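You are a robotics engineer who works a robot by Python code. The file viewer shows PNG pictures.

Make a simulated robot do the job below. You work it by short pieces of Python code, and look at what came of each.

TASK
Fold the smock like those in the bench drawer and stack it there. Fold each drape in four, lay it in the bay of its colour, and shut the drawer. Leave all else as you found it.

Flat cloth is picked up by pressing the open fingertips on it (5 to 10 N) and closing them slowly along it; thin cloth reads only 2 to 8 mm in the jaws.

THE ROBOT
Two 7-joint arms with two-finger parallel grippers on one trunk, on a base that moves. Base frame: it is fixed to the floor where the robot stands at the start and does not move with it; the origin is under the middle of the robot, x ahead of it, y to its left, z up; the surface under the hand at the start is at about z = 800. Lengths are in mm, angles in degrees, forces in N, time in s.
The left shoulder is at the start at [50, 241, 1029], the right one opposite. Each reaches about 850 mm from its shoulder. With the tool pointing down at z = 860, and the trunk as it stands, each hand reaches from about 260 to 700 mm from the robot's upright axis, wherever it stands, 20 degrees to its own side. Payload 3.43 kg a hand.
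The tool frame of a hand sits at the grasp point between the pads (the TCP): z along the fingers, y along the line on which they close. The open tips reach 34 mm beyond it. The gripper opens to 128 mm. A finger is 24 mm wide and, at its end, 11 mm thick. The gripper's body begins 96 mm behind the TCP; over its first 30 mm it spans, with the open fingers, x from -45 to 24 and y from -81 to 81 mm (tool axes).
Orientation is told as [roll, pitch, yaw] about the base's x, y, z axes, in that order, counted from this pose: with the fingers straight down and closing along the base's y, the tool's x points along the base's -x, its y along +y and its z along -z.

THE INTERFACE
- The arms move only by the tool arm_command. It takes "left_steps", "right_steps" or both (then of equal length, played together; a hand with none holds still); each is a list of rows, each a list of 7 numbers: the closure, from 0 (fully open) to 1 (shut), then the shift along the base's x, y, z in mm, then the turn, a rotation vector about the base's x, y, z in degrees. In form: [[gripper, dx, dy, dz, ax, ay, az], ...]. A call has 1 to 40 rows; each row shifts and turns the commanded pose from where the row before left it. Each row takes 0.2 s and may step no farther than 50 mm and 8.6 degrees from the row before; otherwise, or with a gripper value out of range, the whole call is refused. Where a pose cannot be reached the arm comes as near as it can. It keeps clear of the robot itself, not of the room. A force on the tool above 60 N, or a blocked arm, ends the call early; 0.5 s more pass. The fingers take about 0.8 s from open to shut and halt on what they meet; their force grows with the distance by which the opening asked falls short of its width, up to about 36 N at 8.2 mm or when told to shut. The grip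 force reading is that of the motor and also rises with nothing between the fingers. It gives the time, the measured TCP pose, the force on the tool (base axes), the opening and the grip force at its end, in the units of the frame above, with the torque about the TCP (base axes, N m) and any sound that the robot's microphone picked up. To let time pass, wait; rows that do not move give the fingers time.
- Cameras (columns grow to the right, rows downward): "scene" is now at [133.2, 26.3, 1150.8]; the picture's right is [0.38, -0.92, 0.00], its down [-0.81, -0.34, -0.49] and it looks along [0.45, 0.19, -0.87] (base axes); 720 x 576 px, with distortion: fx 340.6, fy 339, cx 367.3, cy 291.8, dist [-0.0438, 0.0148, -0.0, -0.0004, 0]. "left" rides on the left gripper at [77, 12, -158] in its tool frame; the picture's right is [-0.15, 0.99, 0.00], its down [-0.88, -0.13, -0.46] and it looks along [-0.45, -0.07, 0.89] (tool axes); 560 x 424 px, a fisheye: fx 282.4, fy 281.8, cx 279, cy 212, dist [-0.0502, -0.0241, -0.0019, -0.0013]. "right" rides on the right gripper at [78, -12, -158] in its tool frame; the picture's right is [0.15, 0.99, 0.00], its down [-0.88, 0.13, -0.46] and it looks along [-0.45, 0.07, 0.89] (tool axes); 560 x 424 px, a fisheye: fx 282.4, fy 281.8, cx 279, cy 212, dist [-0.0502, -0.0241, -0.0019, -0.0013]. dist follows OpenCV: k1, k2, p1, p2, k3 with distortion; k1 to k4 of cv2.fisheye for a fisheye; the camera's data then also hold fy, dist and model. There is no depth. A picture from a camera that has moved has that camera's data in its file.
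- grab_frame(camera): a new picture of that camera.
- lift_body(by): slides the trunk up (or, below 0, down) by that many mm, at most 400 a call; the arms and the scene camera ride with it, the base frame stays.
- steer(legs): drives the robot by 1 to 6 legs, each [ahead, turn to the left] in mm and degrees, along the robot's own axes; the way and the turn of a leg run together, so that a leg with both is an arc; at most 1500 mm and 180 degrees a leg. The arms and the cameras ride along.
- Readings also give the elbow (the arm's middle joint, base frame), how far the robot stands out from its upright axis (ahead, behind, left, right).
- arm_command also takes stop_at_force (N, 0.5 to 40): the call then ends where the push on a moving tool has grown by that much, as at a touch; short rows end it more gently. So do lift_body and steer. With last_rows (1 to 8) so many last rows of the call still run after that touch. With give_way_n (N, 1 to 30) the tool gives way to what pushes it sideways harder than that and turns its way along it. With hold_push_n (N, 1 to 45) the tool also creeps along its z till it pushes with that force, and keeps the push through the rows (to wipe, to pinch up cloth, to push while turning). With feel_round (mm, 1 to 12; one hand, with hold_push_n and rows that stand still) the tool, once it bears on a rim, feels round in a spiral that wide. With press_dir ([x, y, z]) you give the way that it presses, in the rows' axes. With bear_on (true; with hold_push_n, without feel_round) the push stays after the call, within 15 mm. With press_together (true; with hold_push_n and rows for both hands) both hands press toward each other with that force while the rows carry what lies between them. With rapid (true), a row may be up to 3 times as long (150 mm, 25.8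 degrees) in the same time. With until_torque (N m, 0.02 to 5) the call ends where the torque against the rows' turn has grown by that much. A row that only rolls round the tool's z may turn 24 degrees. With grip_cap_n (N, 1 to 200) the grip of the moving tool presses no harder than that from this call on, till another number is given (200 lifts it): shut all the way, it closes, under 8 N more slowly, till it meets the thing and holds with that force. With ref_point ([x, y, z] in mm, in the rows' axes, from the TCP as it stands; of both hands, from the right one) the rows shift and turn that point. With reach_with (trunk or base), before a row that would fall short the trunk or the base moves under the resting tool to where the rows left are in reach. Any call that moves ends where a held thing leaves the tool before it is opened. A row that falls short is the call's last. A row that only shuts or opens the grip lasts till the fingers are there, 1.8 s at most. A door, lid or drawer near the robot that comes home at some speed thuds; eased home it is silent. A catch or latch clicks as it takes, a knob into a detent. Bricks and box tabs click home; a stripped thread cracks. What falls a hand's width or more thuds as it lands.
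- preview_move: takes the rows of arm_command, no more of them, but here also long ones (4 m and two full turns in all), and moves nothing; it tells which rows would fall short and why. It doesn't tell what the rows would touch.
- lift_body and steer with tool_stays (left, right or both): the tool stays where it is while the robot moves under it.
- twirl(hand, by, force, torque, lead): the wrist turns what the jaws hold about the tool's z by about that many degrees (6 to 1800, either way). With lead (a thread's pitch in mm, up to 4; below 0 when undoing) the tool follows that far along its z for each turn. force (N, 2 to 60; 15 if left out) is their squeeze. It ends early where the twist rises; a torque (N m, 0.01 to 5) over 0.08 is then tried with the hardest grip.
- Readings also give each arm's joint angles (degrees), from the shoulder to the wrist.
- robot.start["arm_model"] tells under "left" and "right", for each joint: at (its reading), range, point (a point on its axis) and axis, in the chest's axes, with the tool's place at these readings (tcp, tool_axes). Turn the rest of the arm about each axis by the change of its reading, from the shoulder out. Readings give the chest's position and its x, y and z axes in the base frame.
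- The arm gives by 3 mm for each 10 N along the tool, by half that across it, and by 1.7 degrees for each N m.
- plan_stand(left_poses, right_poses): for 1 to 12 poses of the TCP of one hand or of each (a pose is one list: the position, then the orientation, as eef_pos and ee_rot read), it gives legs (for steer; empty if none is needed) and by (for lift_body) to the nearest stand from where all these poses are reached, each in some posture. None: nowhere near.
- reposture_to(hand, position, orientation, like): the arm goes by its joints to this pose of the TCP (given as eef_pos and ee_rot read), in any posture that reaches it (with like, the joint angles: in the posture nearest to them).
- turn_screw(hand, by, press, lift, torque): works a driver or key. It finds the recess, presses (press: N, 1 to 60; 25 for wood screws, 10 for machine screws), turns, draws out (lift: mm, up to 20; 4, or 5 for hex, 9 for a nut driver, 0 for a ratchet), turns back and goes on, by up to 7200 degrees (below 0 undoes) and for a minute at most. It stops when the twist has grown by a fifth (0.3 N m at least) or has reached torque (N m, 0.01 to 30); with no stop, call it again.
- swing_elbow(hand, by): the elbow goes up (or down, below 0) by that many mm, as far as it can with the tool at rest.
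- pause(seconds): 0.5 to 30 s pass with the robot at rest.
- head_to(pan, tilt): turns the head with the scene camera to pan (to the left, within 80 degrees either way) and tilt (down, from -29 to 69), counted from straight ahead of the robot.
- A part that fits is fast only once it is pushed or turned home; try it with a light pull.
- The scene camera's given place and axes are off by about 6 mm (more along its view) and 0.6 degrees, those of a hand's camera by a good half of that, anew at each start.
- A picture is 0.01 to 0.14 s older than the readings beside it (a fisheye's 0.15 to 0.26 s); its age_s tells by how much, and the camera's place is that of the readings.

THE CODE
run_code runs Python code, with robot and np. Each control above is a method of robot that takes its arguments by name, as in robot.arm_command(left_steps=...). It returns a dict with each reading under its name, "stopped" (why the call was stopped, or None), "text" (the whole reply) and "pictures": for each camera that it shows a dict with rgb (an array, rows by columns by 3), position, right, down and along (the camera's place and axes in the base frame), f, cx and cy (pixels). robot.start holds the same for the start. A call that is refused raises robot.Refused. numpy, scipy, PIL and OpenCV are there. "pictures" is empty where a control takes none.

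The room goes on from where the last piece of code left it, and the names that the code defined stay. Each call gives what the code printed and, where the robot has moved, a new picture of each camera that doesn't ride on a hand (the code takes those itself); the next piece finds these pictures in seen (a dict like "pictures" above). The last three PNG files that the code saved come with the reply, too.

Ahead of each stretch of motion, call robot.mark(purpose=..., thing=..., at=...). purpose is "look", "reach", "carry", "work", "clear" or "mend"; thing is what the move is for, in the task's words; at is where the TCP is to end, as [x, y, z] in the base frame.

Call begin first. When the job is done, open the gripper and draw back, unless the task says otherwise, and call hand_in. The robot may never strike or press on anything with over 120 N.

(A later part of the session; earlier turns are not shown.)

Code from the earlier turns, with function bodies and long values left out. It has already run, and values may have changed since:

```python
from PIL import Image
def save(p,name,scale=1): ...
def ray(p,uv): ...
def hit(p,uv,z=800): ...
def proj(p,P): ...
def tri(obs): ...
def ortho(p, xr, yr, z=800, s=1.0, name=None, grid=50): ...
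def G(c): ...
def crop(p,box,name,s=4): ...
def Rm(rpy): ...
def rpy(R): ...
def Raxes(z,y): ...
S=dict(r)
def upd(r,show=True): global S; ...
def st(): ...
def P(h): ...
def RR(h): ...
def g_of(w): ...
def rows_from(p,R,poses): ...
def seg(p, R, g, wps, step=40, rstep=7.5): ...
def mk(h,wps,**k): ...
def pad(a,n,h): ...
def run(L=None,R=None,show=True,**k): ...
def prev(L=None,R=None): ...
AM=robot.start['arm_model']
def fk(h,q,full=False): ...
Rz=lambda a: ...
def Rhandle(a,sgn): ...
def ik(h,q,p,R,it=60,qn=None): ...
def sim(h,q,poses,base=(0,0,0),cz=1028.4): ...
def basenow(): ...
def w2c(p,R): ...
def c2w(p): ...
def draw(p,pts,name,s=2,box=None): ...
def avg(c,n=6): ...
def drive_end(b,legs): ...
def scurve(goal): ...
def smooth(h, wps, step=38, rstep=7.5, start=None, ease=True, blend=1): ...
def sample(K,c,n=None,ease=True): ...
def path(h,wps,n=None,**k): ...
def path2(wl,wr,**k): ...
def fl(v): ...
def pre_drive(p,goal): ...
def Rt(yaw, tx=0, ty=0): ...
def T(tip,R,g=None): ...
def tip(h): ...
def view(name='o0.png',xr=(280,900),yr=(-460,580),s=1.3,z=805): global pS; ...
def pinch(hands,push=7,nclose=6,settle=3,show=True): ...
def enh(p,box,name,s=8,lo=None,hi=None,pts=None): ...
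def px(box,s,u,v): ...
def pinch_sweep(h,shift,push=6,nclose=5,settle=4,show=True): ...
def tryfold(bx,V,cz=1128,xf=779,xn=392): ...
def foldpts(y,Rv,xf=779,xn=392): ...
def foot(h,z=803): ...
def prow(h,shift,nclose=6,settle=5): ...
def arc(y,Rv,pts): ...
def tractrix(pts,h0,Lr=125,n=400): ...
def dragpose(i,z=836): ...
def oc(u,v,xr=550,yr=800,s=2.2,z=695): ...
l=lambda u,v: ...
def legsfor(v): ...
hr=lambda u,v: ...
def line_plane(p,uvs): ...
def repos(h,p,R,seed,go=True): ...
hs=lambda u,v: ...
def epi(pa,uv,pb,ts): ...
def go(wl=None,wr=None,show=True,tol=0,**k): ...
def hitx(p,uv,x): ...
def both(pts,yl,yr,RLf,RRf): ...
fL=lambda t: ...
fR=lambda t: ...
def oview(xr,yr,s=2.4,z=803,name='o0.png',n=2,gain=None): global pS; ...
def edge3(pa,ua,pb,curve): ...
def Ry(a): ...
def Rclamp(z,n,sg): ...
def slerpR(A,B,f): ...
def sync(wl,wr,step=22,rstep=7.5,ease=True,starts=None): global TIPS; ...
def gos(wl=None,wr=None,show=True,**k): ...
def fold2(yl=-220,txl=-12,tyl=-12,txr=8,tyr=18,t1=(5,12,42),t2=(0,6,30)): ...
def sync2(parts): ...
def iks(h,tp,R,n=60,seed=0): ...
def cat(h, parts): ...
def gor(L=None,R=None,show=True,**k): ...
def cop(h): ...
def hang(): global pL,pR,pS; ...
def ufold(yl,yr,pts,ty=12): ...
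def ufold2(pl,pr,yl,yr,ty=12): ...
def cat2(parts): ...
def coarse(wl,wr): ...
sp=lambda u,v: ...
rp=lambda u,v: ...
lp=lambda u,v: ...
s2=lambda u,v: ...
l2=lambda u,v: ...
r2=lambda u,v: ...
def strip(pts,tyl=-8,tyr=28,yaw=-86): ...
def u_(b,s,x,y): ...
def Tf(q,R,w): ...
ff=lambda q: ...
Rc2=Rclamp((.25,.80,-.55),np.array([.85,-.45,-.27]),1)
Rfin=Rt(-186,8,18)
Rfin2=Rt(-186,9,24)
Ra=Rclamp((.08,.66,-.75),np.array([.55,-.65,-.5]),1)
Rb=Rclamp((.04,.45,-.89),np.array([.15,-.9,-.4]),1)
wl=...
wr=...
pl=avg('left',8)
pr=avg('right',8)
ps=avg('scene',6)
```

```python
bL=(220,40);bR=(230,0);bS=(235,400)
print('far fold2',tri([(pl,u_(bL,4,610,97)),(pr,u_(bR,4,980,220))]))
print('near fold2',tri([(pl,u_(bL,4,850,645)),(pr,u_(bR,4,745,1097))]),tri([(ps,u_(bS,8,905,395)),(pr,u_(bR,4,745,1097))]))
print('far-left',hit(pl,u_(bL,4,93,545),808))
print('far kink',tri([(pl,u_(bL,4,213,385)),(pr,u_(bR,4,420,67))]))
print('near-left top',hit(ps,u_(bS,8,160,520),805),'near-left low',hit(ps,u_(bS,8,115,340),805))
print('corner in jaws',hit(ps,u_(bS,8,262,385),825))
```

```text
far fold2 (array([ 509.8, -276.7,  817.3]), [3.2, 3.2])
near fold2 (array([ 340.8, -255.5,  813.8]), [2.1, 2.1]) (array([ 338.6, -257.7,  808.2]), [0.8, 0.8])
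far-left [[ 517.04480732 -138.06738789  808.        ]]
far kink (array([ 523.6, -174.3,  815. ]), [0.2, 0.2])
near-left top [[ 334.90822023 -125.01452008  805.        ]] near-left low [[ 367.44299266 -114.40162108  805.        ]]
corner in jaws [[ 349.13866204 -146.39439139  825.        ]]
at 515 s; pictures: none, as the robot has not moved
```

```python
wl=[T([487,-205,868],Rt(-203,-12,-12),1),T([477,-290,918],Rt(-188,-12,-12),1)]
wr=[T([383,-200,862],Rfin,1),T([375,-284,905],Rfin,1)]
wl2=[T([481,-225,880],Rt(-198,-12,-12),1),T([485,-188,845],Rt(-206,-12,-12),1),T([487,-168,820],Rt(-210,-12,-12),1)]
wr2=[T([380,-228,870],Rfin,1),T([383,-196,840],Rfin2,1),T([384,-178,819],Rt(-186,9,30),1)]
L,R_=cat2([(wl,wr,dict(step=20)),(wl2,wr2,dict(step=16))])
robot.mark(purpose="mend",thing="yellow drape",at=fl(wl2[-1][0]))
ok=gor(L,R_)
pl=avg('left',5);pr=avg('right',5);ps=avg('scene',4)
enh(pl,(220,40,460,290),'l.png',s=3,lo=5,hi=130)
enh(pr,(200,0,500,290),'r.png',s=3,lo=5,hi=130)
enh(ps,(235,380,395,480),'s.png',s=6)
print(tip('left'),tip('right'))
```

```text
t 519.7 stopped None base [25.6, -252.7, 0.3] chest [28.4, -254.0, 1183.4]
  left [495.6, -162.4, 851.9] [16.5, -4.8, 149.5] F [-5.6, -1.4, 2.0] w 2.3 g 36.0 q [68.9, 26.4, -77.3, 80.5, 88.1, -88.0, -158.5] elb [343.7, 110.2, 1087.1]
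  right [377.4, -196.6, 847.6] [-31.0, 5.4, 172.4] F [5.0, 1.8, -0.1] w 2.5 g 35.5 q [88.3, 21.1, -116.0, 118.3, -126.0, 41.1, 119.6] elb [375.7, -588.0, 1168.8]
  > left joints allow a turn about the tool's z of: [10.0, -330.0]
  > right joints allow a turn about the tool's z of: [110.0, -350.0]
  > stops so far: 1
[ 488.34851788 -169.33583345  819.41446135] [ 382.43455113 -179.60526747  818.5856525 ]
at 520 s; pictures: scene, l.png, r.png, s.png
```

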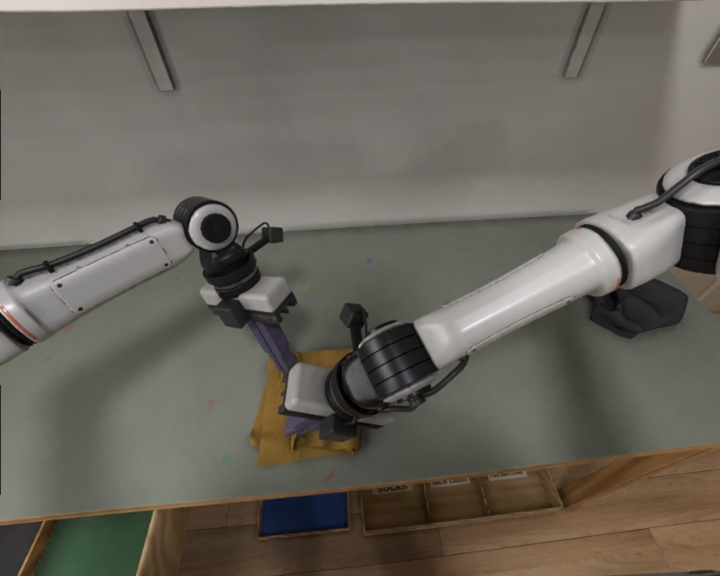

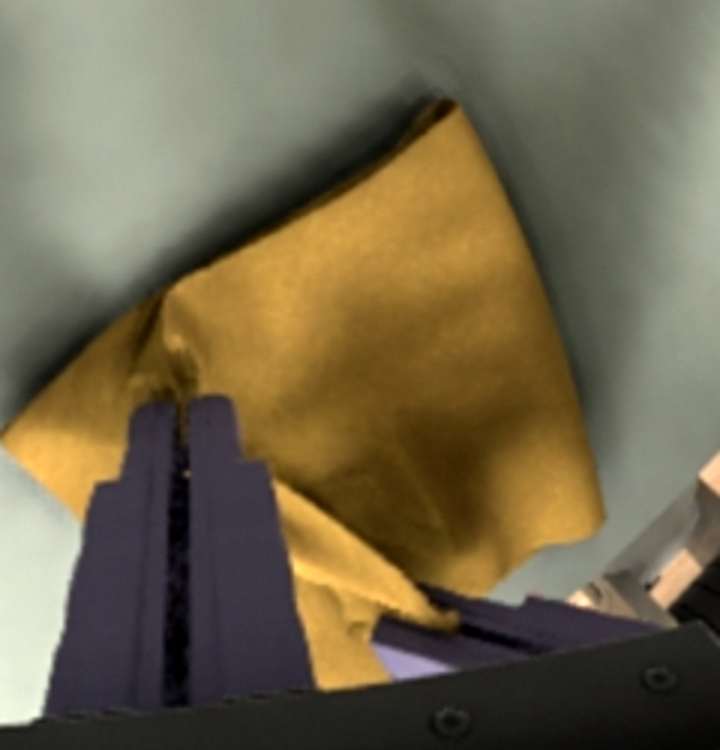

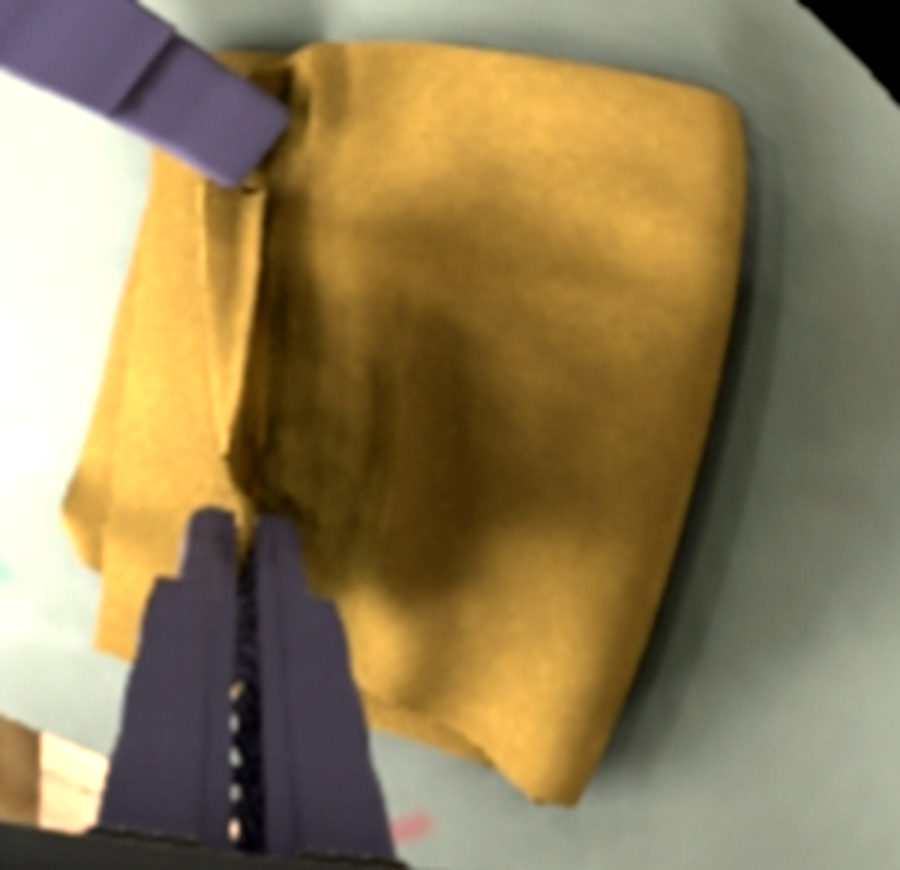

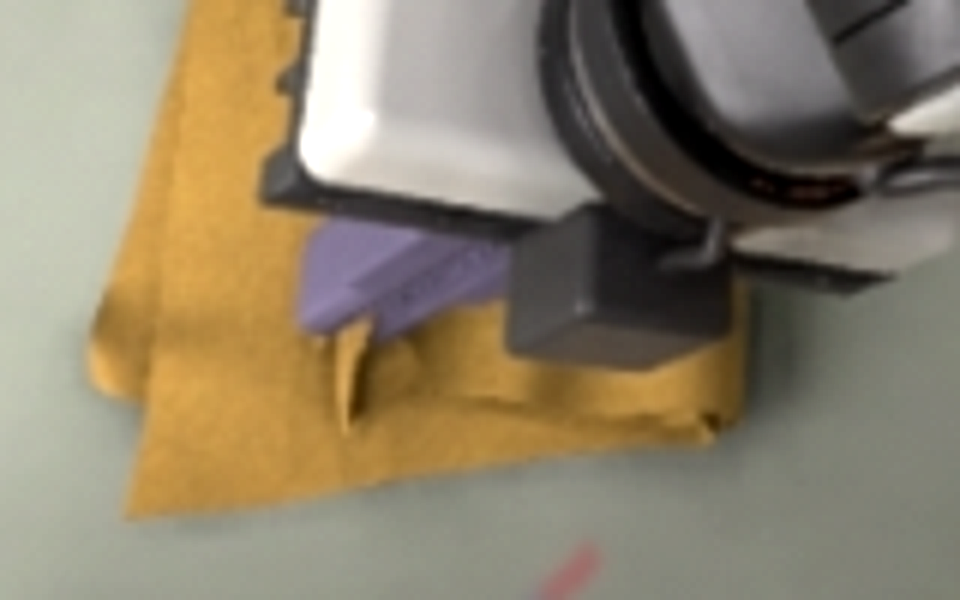

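```python
Rl2=Rt(-208,-12,-12);Rr2=Rt(-186,8,24)
p1=([T([487,-166,821],Rl2,g_of(12)),T([489,-162,823],Rl2,g_of(22))],[T([385,-176,822],Rt(-186,9,28),g_of(12)),T([385,-172,826],Rt(-186,8,26),g_of(20))],dict(step=3,ease=False))
p2=([T([494,-135,826],Rt(-205,-12,-12),g_of(26)),T([497,-108,850],Rt(-195,-10,-12),g_of(30)),T([490,-100,905],Rt(-185,-5,-8),g_of(36))],
    [T([388,-135,825],Rr2,g_of(22)),T([388,-112,838],Rr2,g_of(24)),T([378,-135,895],Rt(-180,6,22),g_of(28))],dict(step=14))
p3=([T([480,-110,920],Rt(-182,-2,-2),g_of(42))],[T([365,-330,930],Rt(-150,4,18),g_of(30))],dict(step=32))
L,R_=cat2([p1,p2])
robot.mark(purpose="clear",thing="yellow drape",at=[490,-95,940])
ok=gor(L,R_)
pl=avg('left',5);pr=avg('right',5);ps=avg('scene',4)
Image.fromarray(np.hstack([pl['rgb'],pr['rgb']])).resize((1680,636)).save('l.png')
oview((260,620),(-400,0),s=2.2,z=808)
```

```text
t 523.4 stopped None base [25.6, -252.7, 0.3] chest [28.3, -253.6, 1185.1]
  left [491.7, -93.7, 938.4] [8.2, -3.7, 174.2] F [0.0, 0.2, 0.1] w 35.2 g 0.1 q [76.6, 38.9, -74.5, 96.2, 88.4, -94.2, -129.8] elb [323.9, 170.1, 1132.3]
  right [373.5, -148.8, 926.7] [-21.7, 5.8, 178.7] F [-0.1, 0.7, -0.1] w 27.4 g 0.1 q [100.0, 8.6, -106.6, 111.6, -98.5, 52.8, 107.2] elb [386.6, -517.0, 1237.4]
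  > left joints allow a turn about the tool's z of: [40.0, -300.0]
  > right joints allow a turn about the tool's z of: [70.0, -280.0]
  > stops so far: 1
at 523 s; pictures: scene, l.png, o0.png
```

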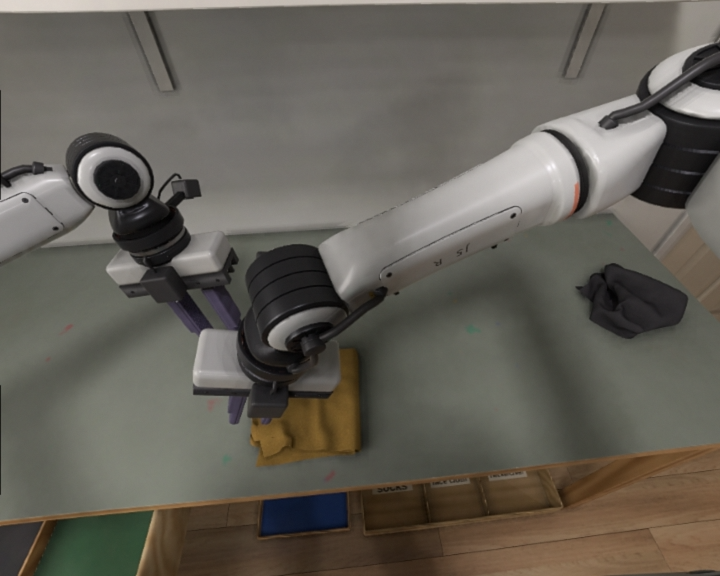

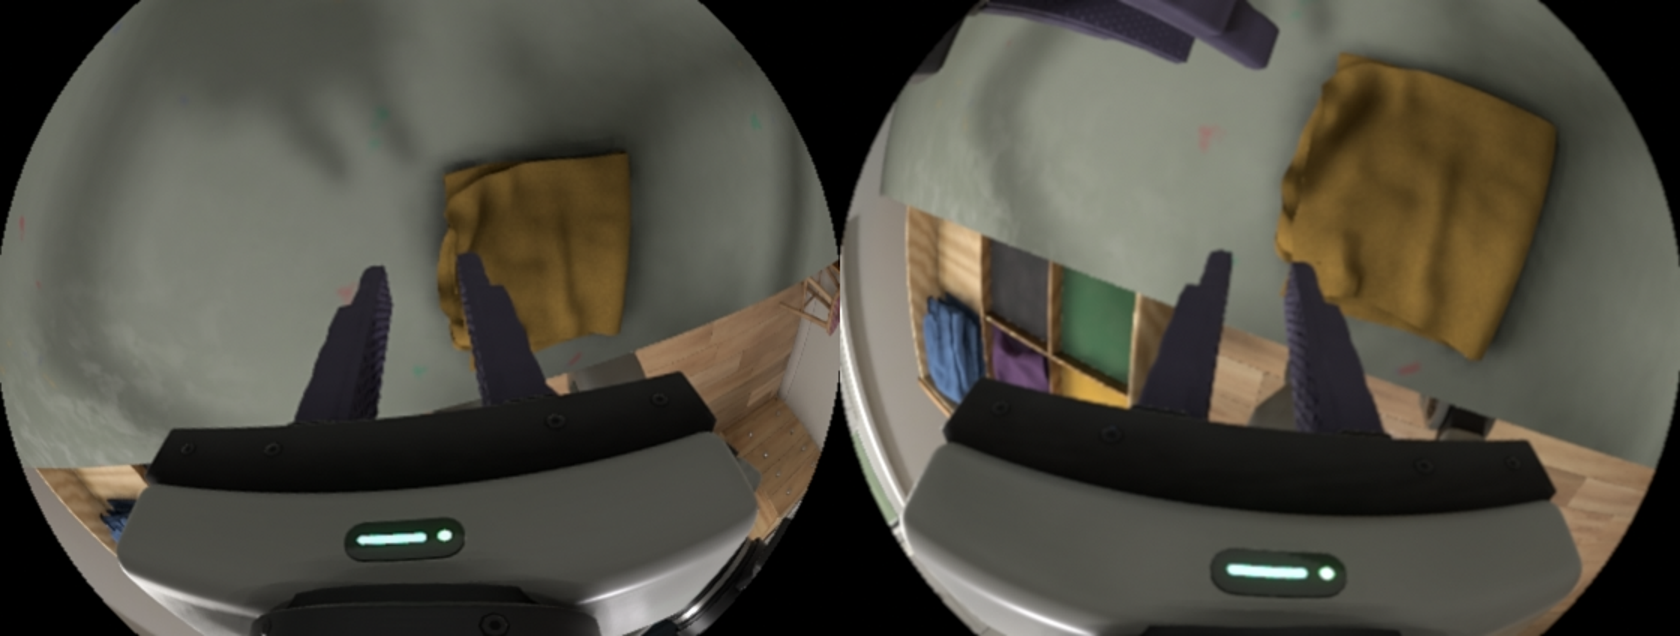

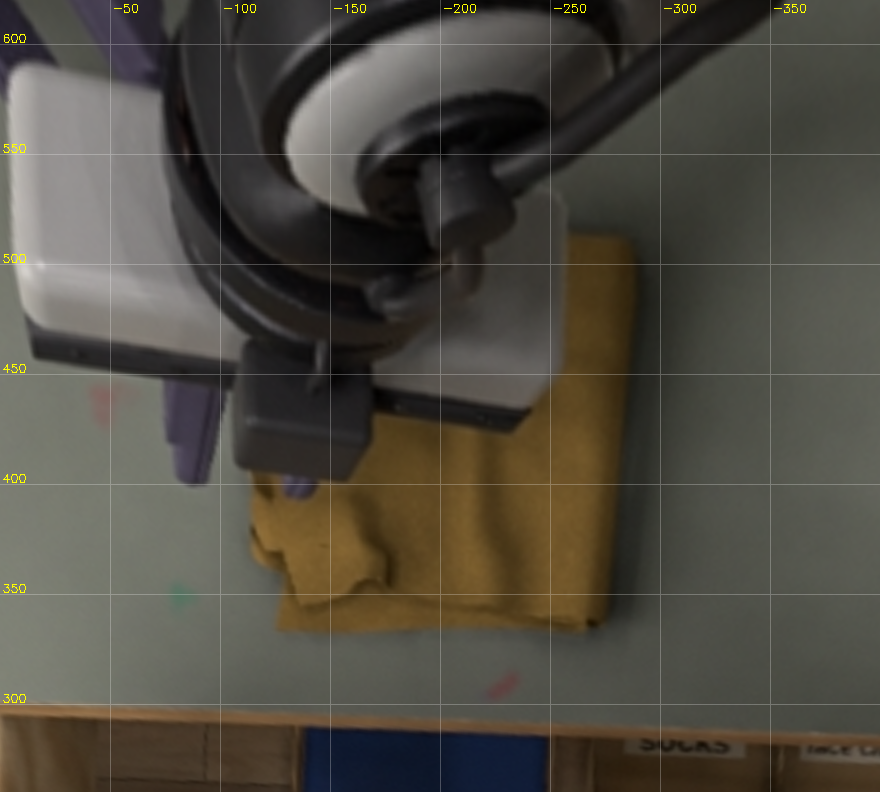

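```python
def track(h,base,wps,q0,zc=1185):
    x,y,a=base;A=Rz(a);c=np.array([x,y,zc])+A@np.array([2.5,0,0]);q=np.array(q0,float);o=[]
    rg=np.array(AM[h]['range'])
    for tp,R in wps:
        p=np.array(tp,float)-34*R[:,2]
        q,e=ik(h,q,A.T@(p-c),A.T@R,it=120)
        o.append((round(e,1),round(np.minimum(q-rg[:,0],rg[:,1]-q).min()),q.round().astype(int).tolist()))
    return o
q0=[76,38,-74,96,88,-94,-20]
for th in (45,60,75):
    b=drive_end((25.6,-252.7,.3),[[-20,th]])
    print(th,b.round())
    w=[((-10,190,950),Rt(-2,0,6)),((-10,228,835),Rt(-2,0,6)),((-10,222,800),Rt(-2,0,6)),((-11,160,745),Rt(-2,0,6)),((-13,110,700),Rt(-2,0,3)),((-14,88,675),Rt(-2,0,0)),((-14,88,850),Rt(-2,0,0))]
    for r in track('left',b,w,q0): print('   ',r)
```

```text
45 [   8. -260.   45.]
    (np.float64(0.5), 4, [78, 83, -69, 140, 90, -98, 8])
    (np.float64(0.2), 13, [63, 83, -79, 131, 70, -80, 3])
    (np.float64(0.0), 15, [58, 81, -82, 129, 65, -76, 5])
    (np.float64(0.0), 10, [50, 75, -89, 134, 50, -73, 19])
    (np.float64(0.0), 12, [43, 69, -93, 132, 41, -71, 26])
    (np.float64(0.0), 15, [40, 66, -93, 129, 40, -67, 26])
    (np.float64(23.0), 0, [55, 75, -73, 144, 76, -89, 21])
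60 [   9. -262.   60.]
    (np.float64(0.0), 15, [84, 58, -76, 127, 87, -100, 5])
    (np.float64(0.1), 17, [50, 54, -58, 118, 63, -98, -7])
    (np.float64(0.0), 22, [47, 54, -62, 117, 59, -93, -7])
    (np.float64(0.0), 22, [40, 53, -68, 122, 49, -89, 2])
    (np.float64(0.0), 22, [34, 50, -73, 122, 44, -85, 6])
    (np.float64(0.0), 25, [32, 49, -75, 119, 43, -82, 6])
    (np.float64(0.5), 5, [55, 54, -69, 139, 71, -99, 17])
75 [  11. -264.   75.]
    (np.float64(0.0), 15, [85, 36, -78, 112, 84, -100, -3])
    (np.float64(0.0), 16, [61, 33, -68, 103, 61, -99, -15])
    (np.float64(0.0), 18, [55, 32, -67, 102, 56, -97, -16])
    (np.float64(0.0), 23, [48, 34, -73, 109, 49, -92, -8])
    (np.float64(0.0), 26, [42, 33, -77, 110, 45, -89, -5])
    (np.float64(0.0), 29, [40, 33, -79, 108, 46, -86, -5])
    (np.float64(0.0), 9, [57, 34, -69, 125, 68, -106, 6])
at 523 s; pictures: none, as the robot has not moved
```

```python
Rp=Rt(-186,0,8)
wl=[T([488,-112,905],Rt(-185,-3,-4),g_of(40)),T([465,-195,885],Rt(-186,0,4),g_of(44)),T([426,-262,834],Rp,g_of(44))]
wr=[T([372,-290,925],Rt(-160,3,16),g_of(30)),T([375,-450,950],Rt(-125,0,10),g_of(32)),T([385,-560,960],Rt(-95,0,4),g_of(34))]
robot.mark(purpose="reach",thing="yellow drape",at=fl(wl[-1][0]))
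ok=gos(wl,wr,step=36)
pl=avg('left',5);enh(pl,(130,60,450,320),'l.png',s=3,pts=foot('left',806))
oview((260,620),(-400,0),s=2.2,z=808)
print(tip('left'))
```

```text
t 527.0 stopped None base [25.6, -252.7, 0.3] chest [28.2, -253.6, 1185.3]
  left [427.4, -265.2, 868.8] [-8.1, -0.6, 174.2] F [0.2, 0.6, 0.6] w 43.2 g 0.0 q [75.3, 5.2, -88.7, 89.9, 74.3, -98.0, -101.5] elb [375.7, -2.2, 1105.6]
  right [382.9, -562.7, 991.5] [-0.8, 4.1, -94.8] F [0.3, 0.0, 0.1] w 33.9 g 0.1 q [113.8, 75.9, -107.8, 124.6, -79.4, 88.4, -37.0] elb [170.5, -789.9, 1217.9]
  > left joints allow a turn about the tool's z of: [70.0, -280.0]
  > right joints allow a turn about the tool's z of: [210.0, -130.0]
  > stops so far: 1
[ 427.53344035 -260.3982616   835.14104128]
at 527 s; pictures: scene, l.png, o0.png
```

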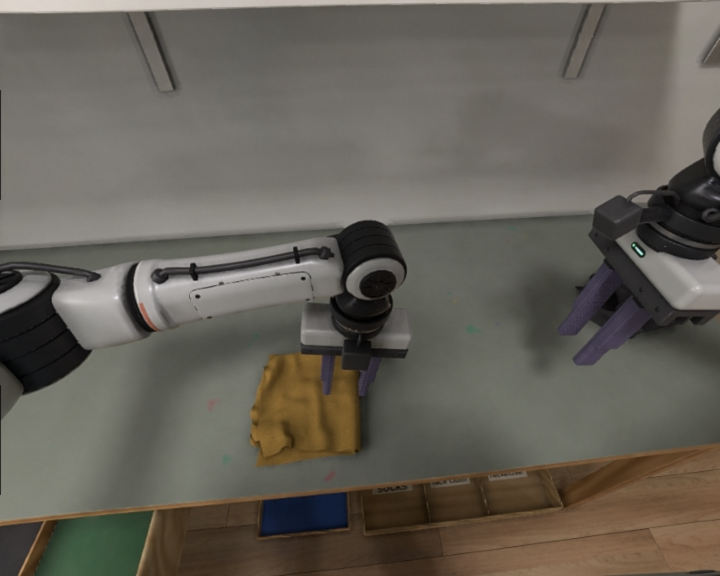

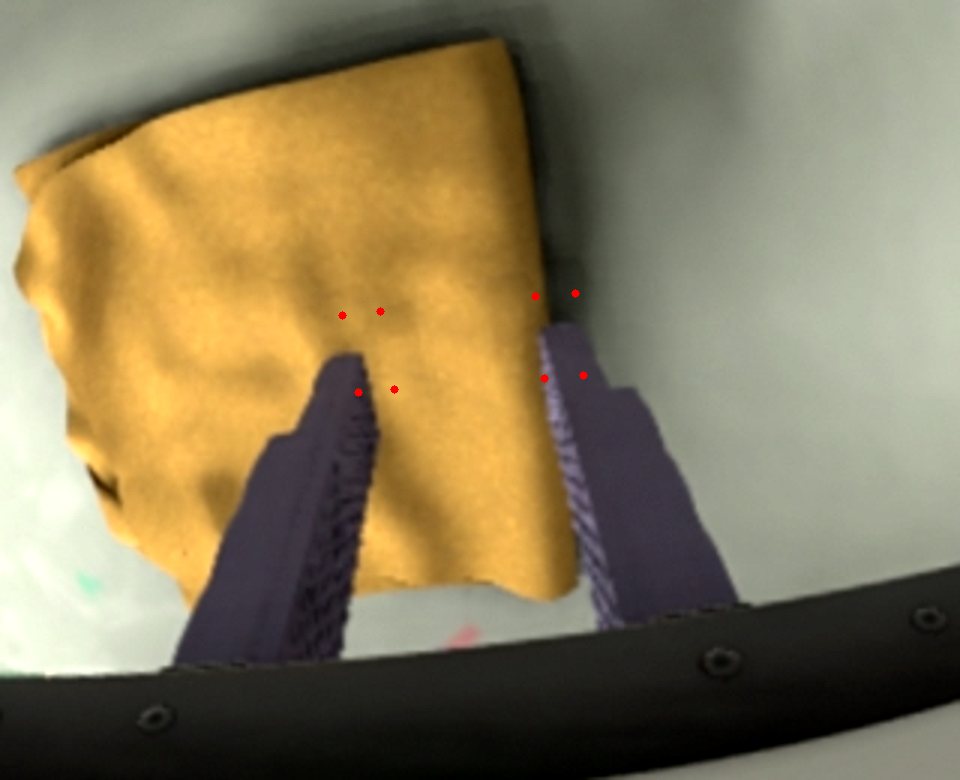

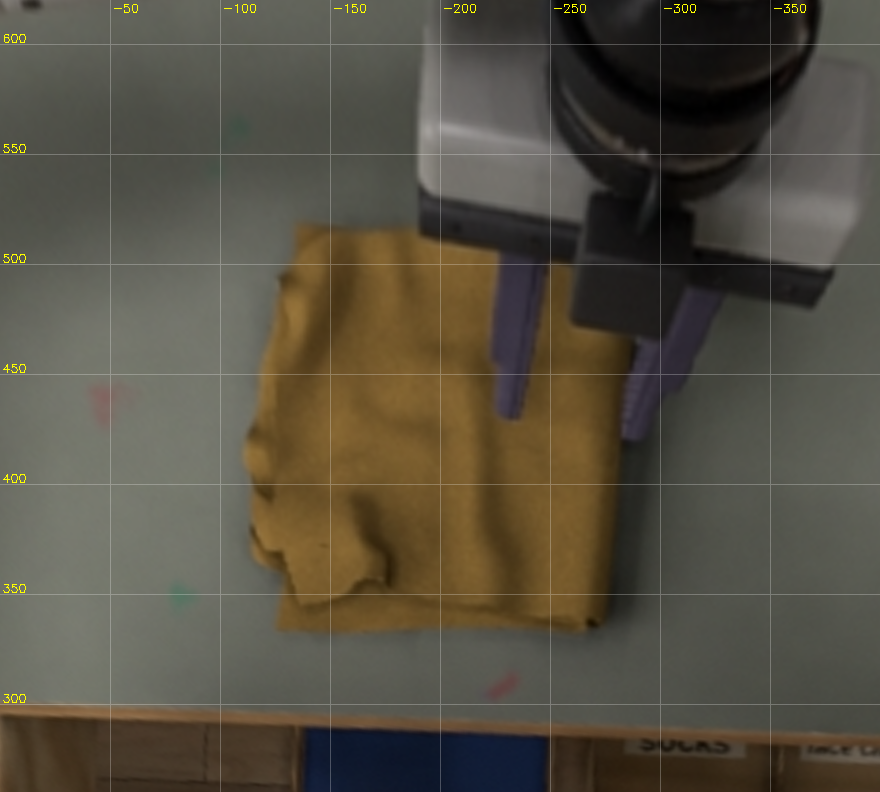

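```python
robot.mark(purpose="reach",thing="yellow drape",at=[426,-259,838])
ok=gos([T([425,-267,822],Rp,g_of(44)),T([425,-268,809],Rp,g_of(44))],None,step=9,show=False)
if ok:
    pinch_sweep('left',[1.3,13,0],push=5,nclose=6,settle=2)
    print(tip('left'))
    if S['left_width']>2 and not S['stopped']:
        robot.mark(purpose="carry",thing="yellow drape",at=[435,-165,1030])
        ok=gos([T([427,-250,835],Rp,1),T([431,-212,915],Rt(-184,0,4),1),T([434,-172,998],Rt(-176,0,0),1)],None,step=20)
ps=avg('scene',4);enh(ps,(180,240,480,490),'s.png',s=4)
pr=avg('right',4);enh(pr,(100,0,460,260),'r.png',s=3)
```

```text
t 531.0 stopped None base [25.6, -252.7, 0.3] chest [27.9, -253.8, 1185.2]
  left [424.3, -261.2, 837.7] [-8.0, -0.7, 174.2] F [-1.5, -3.2, 5.2] w 6.9 g 28.7 q [72.5, 5.7, -90.9, 89.2, 71.6, -95.1, -102.2] elb [371.8, 1.7, 1093.1]
  right [381.3, -560.7, 991.9] [-0.7, 4.1, -94.8] F [0.0, 0.3, 0.0] w 33.9 g 0.1 q [113.8, 76.0, -107.8, 124.8, -79.4, 88.3, -36.8] elb [165.7, -790.4, 1220.0]
  > left joints allow a turn about the tool's z of: [70.0, -280.0]
  > stops so far: 1
[ 424.36895697 -256.45077041  804.0333984 ]
t 534.0 stopped None base [25.6, -252.7, 0.3] chest [28.2, -253.5, 1185.2]
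  left [434.7, -171.4, 1032.3] [-0.3, -0.2, -175.9] F [-0.4, -0.5, -0.2] w 5.4 g 24.4 q [92.8, 26.6, -78.5, 105.1, 96.0, -102.0, -96.9] elb [359.4, 111.4, 1204.5]
  right [381.7, -560.5, 991.9] [-0.7, 4.1, -94.8] F [0.4, -0.5, 0.5] w 33.9 g 0.1 q [113.8, 76.0, -107.8, 124.8, -79.4, 88.4, -36.9] elb [165.7, -790.4, 1220.0]
  > left joints allow a turn about the tool's z of: [70.0, -270.0]
  > stops so far: 1
at 535 s; pictures: scene, s.png, r.png
```

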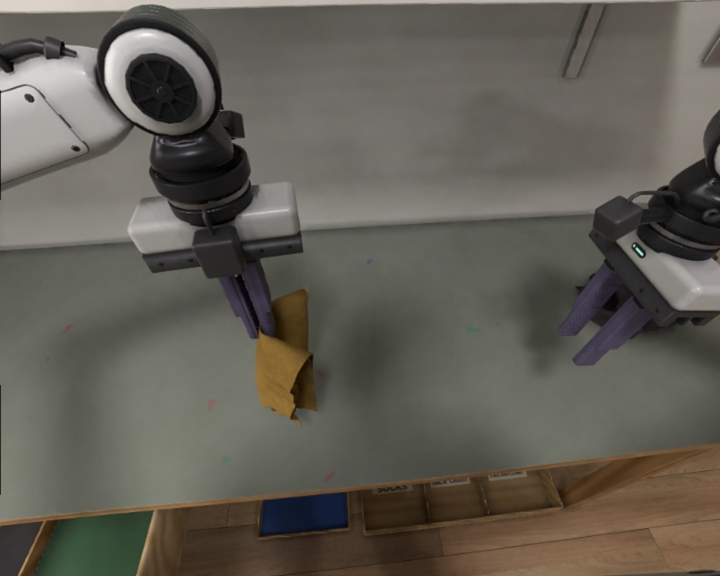

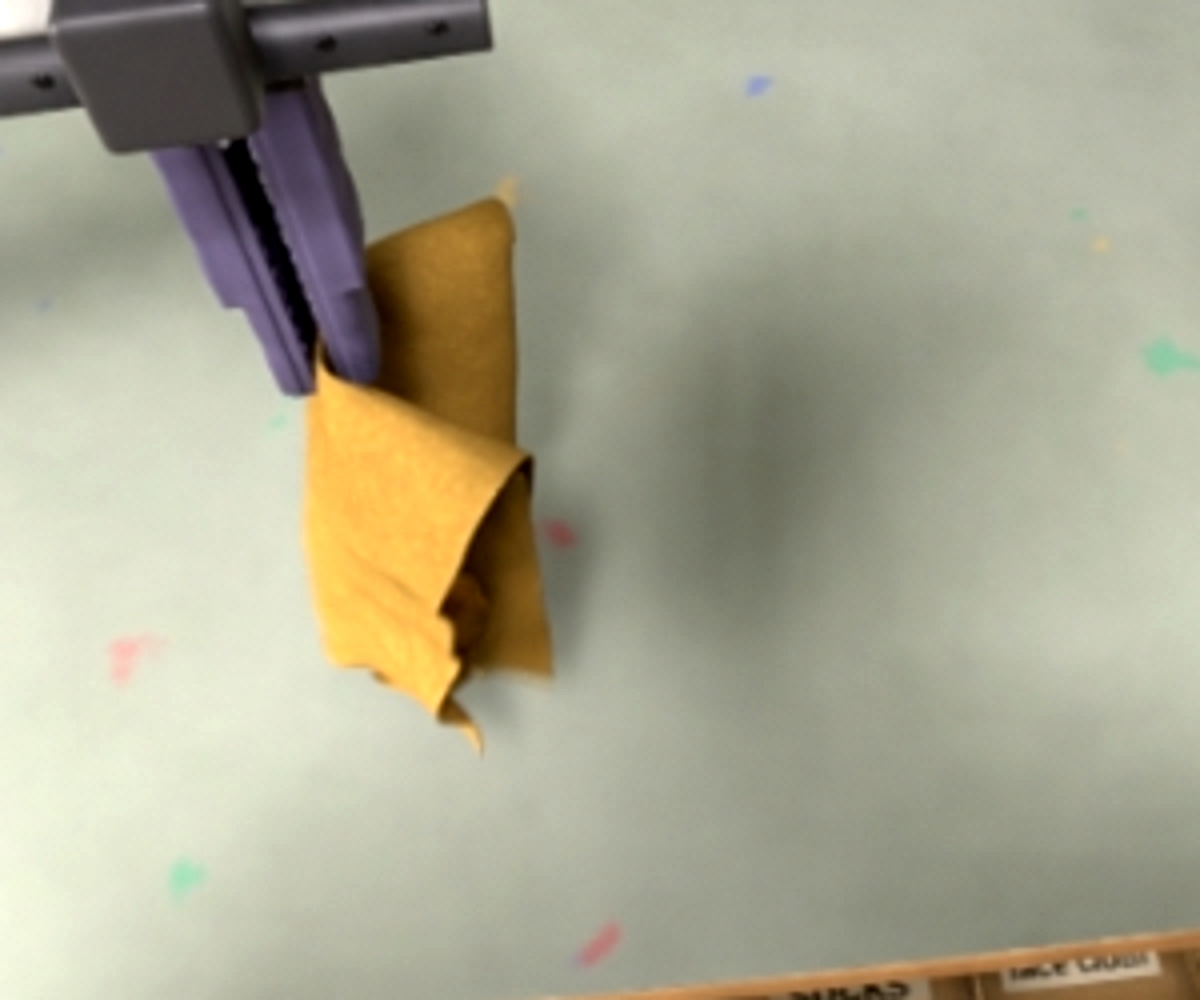

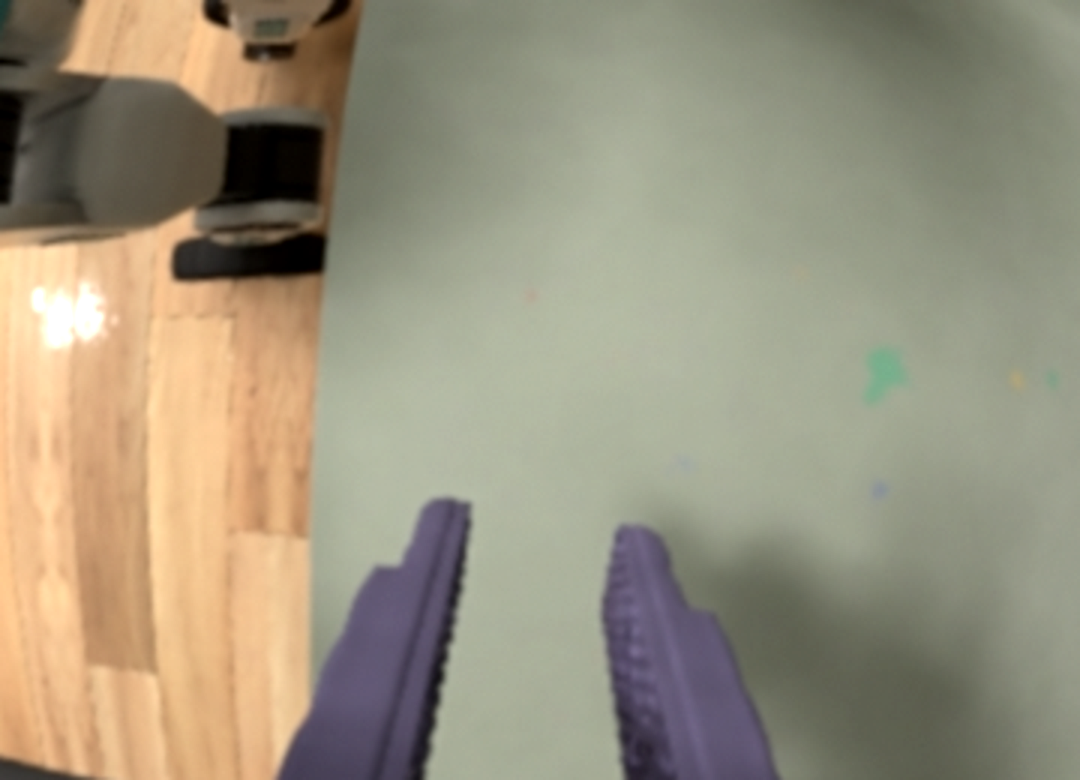

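```python
robot.mark(purpose="carry",thing="yellow drape",at=[145,132,1032])
r=robot.steer(legs=[[-20,60]]);upd(r)
r=robot.head_to(pan=25,tilt=56);upd(r,False)
oview((-220,380),(-20,620),s=1.6,z=665)
print(tip('left'))
```

```text
t 538.1 stopped None base [11.6, -265.3, 59.8] chest [11.4, -260.9, 1186.7]
  left [148.8, 130.3, 1030.5] [-0.3, -0.1, -116.5] F [-0.4, -0.2, 0.9] w 5.5 g 23.7 q [92.7, 26.6, -78.5, 105.1, 95.9, -102.0, -96.9] elb [-133.4, 208.9, 1203.9]
  right [457.2, -114.9, 992.0] [-0.7, 4.0, -35.4] F [-0.4, 0.1, 0.1] w 33.9 g 0.1 q [113.7, 76.1, -107.7, 124.8, -79.5, 88.4, -36.9] elb [546.9, -414.3, 1217.0]
  > stops so far: 1
[148.51420377 130.22632765 996.60051785]
at 540 s; pictures: scene, o0.png
```

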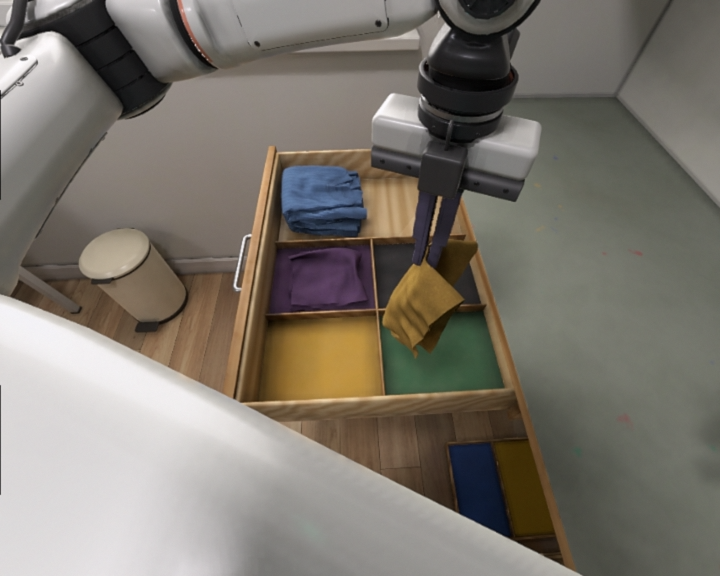

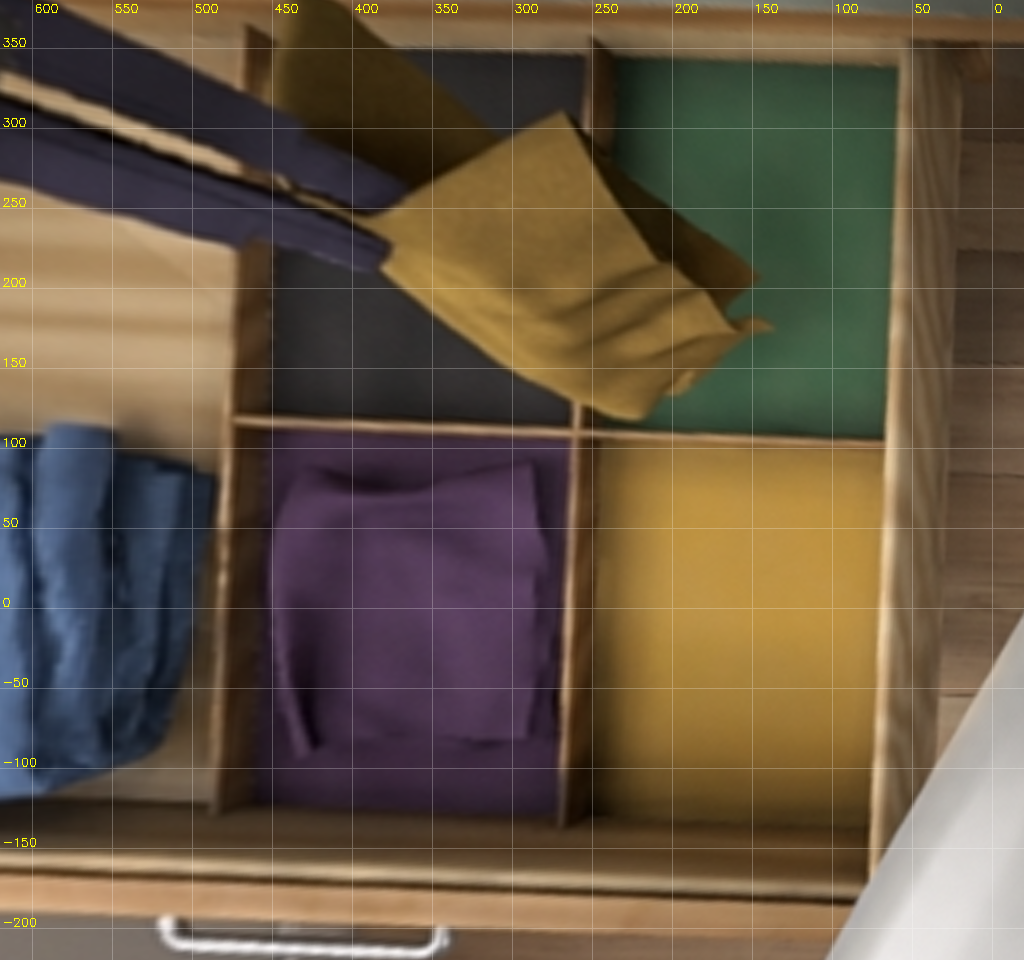

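```python
Ry_=Rt(-2,0,-6)
wl=[T([75,185,965],Rt(-62,0,0),1),T([0,220,905],Rt(-15,0,-3),1),T([-13,226,852],Ry_,1)]
robot.mark(purpose="carry",thing="yellow drape",at=[-18,90,710])
ok=gos(wl,None,step=22,rstep=7.5)
ps=avg('scene',4);enh(ps,(200,170,460,430),'s.png',s=4)
pl=avg('left',4);enh(pl,(100,40,460,340),'l.png',s=3)
print(tip('left'))
```

```text
t 543.8 stopped None base [11.6, -265.3, 59.8] chest [12.3, -262.5, 1184.5]
  left [-11.8, 227.6, 884.8] [-6.1, -0.2, -2.2] F [-0.1, 0.8, 0.3] w 3.4 g 16.6 q [77.3, 58.4, -86.2, 107.9, 87.5, -86.5, -12.7] elb [-303.5, 181.1, 1146.4]
  right [457.3, -115.0, 991.9] [-0.7, 4.0, -35.4] F [-0.2, 0.4, 0.0] w 33.9 g 0.0 q [113.8, 76.0, -107.7, 124.8, -79.4, 88.5, -36.9] elb [546.9, -414.3, 1217.0]
  > left joints allow a turn about the tool's z of: [160.0, -180.0]
  > stops so far: 1
[-11.82077115 223.98515449 850.99271587]
at 545 s; pictures: scene, s.png, l.png
```

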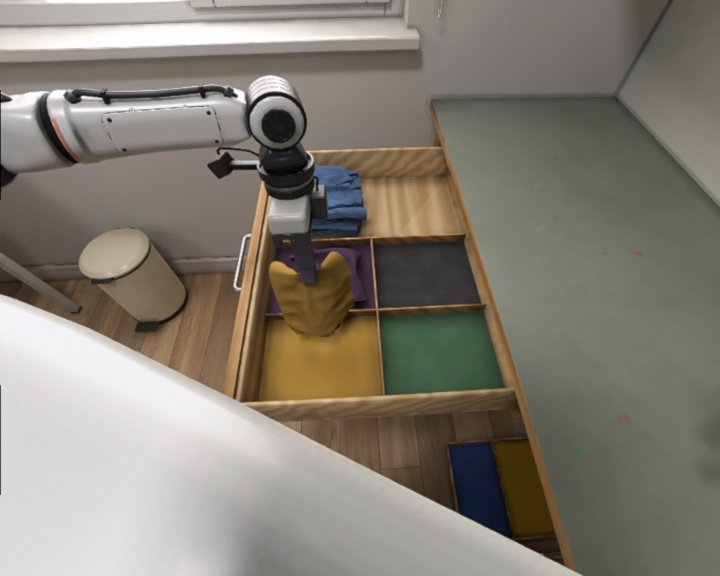

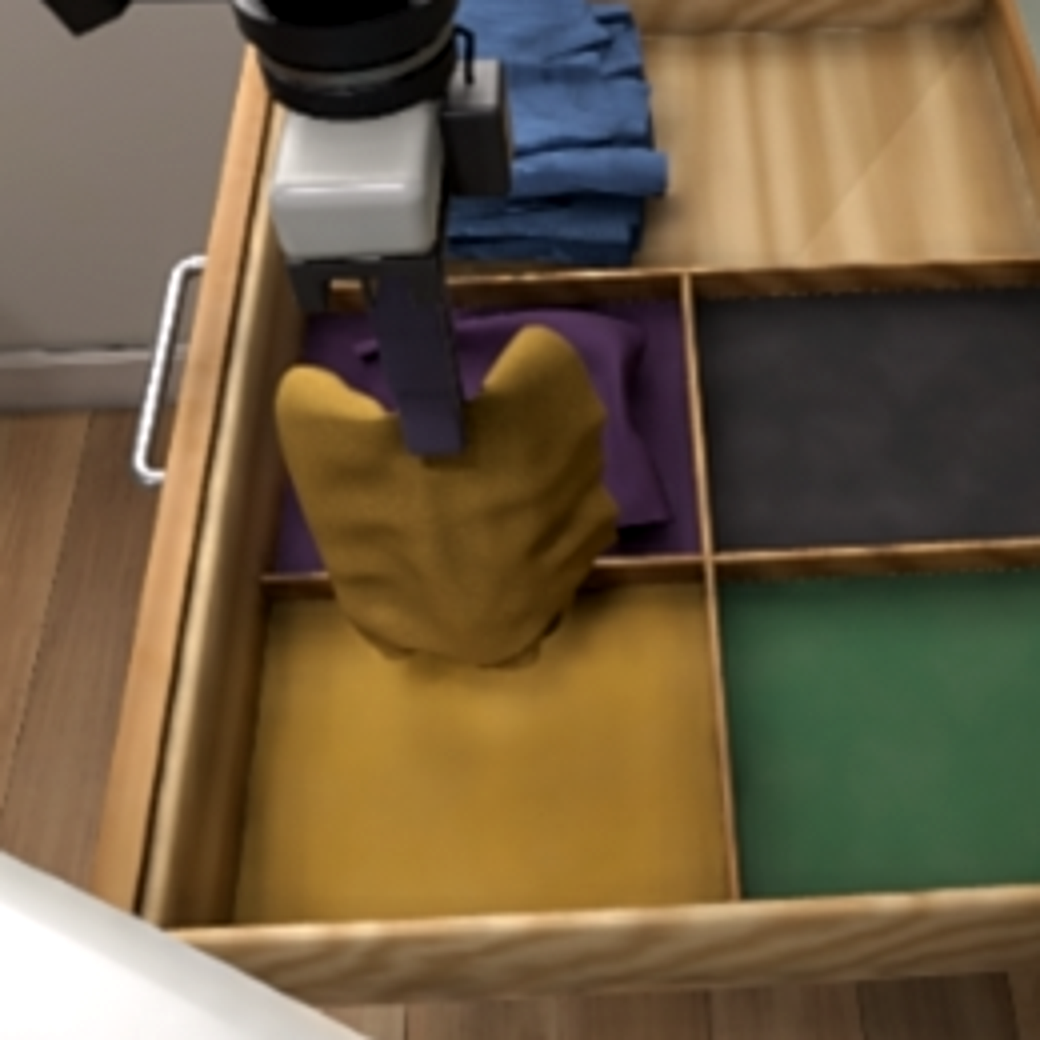

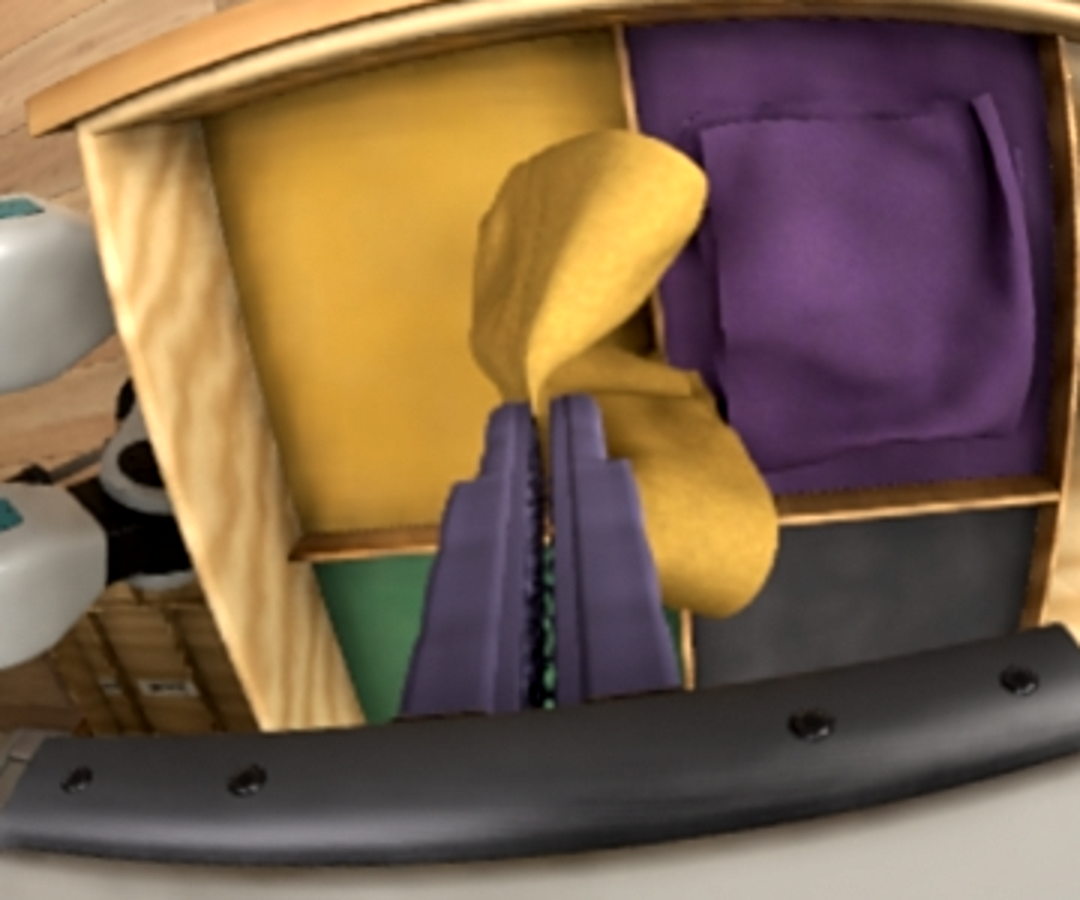

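```python
b=(100,40)
for n,v,z in [('floor a',(205,120),665),('floor b',(305,530),665),('top a',(100,135),760),('top b',(270,725),760),('div',(620,30),681),('div2',(688,680),681)]:
    print(n,hit(pl,u_(b,3,*v),z).round(0))
wl=[T([-13,224,824],Ry_,1),T([-13,207,792],Ry_,1),T([-14,167,750],Ry_,1),T([-16,124,712],Ry_,1),T([-17,98,690],Ry_,1),T([-18,88,681],Ry_,1)]
robot.mark(purpose="carry",thing="yellow drape",at=fl(wl[-1][0]))
ok=gos(wl,None,step=14)
ps=avg('scene',4);enh(ps,(200,230,420,430),'s.png',s=5)
pl=avg('left',4);enh(pl,(100,0,520,340),'l.png',s=3)
print(tip('left'))
```

```text
floor a [[-132.   62.  665.]]
floor b [[ 94.  54. 665.]]
top a [[-133.   64.  760.]]
top b [[152.  48. 760.]]
div [[-124.  262.  681.]]
div2 [[205. 248. 681.]]
t 548.9 stopped None base [11.6, -265.3, 59.8] chest [12.2, -262.5, 1184.6]
  left [-17.2, 92.7, 714.6] [-6.0, -0.2, -1.8] F [1.1, 0.5, -0.2] w 3.3 g 16.0 q [55.3, 52.7, -98.6, 116.6, 59.2, -68.0, 8.7] elb [-291.1, 162.7, 1069.9]
  right [457.3, -115.0, 991.9] [-0.7, 4.0, -35.4] F [-0.4, 0.3, 0.3] w 33.9 g 0.0 q [113.8, 76.0, -107.7, 124.8, -79.4, 88.4, -36.9] elb [546.9, -414.3, 1217.0]
  > left joints allow a turn about the tool's z of: [200.0, -170.0]
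  > stops so far: 1
[-17.19365907  89.14407844 680.78646156]
at 549 s; pictures: scene, s.png, l.png
```

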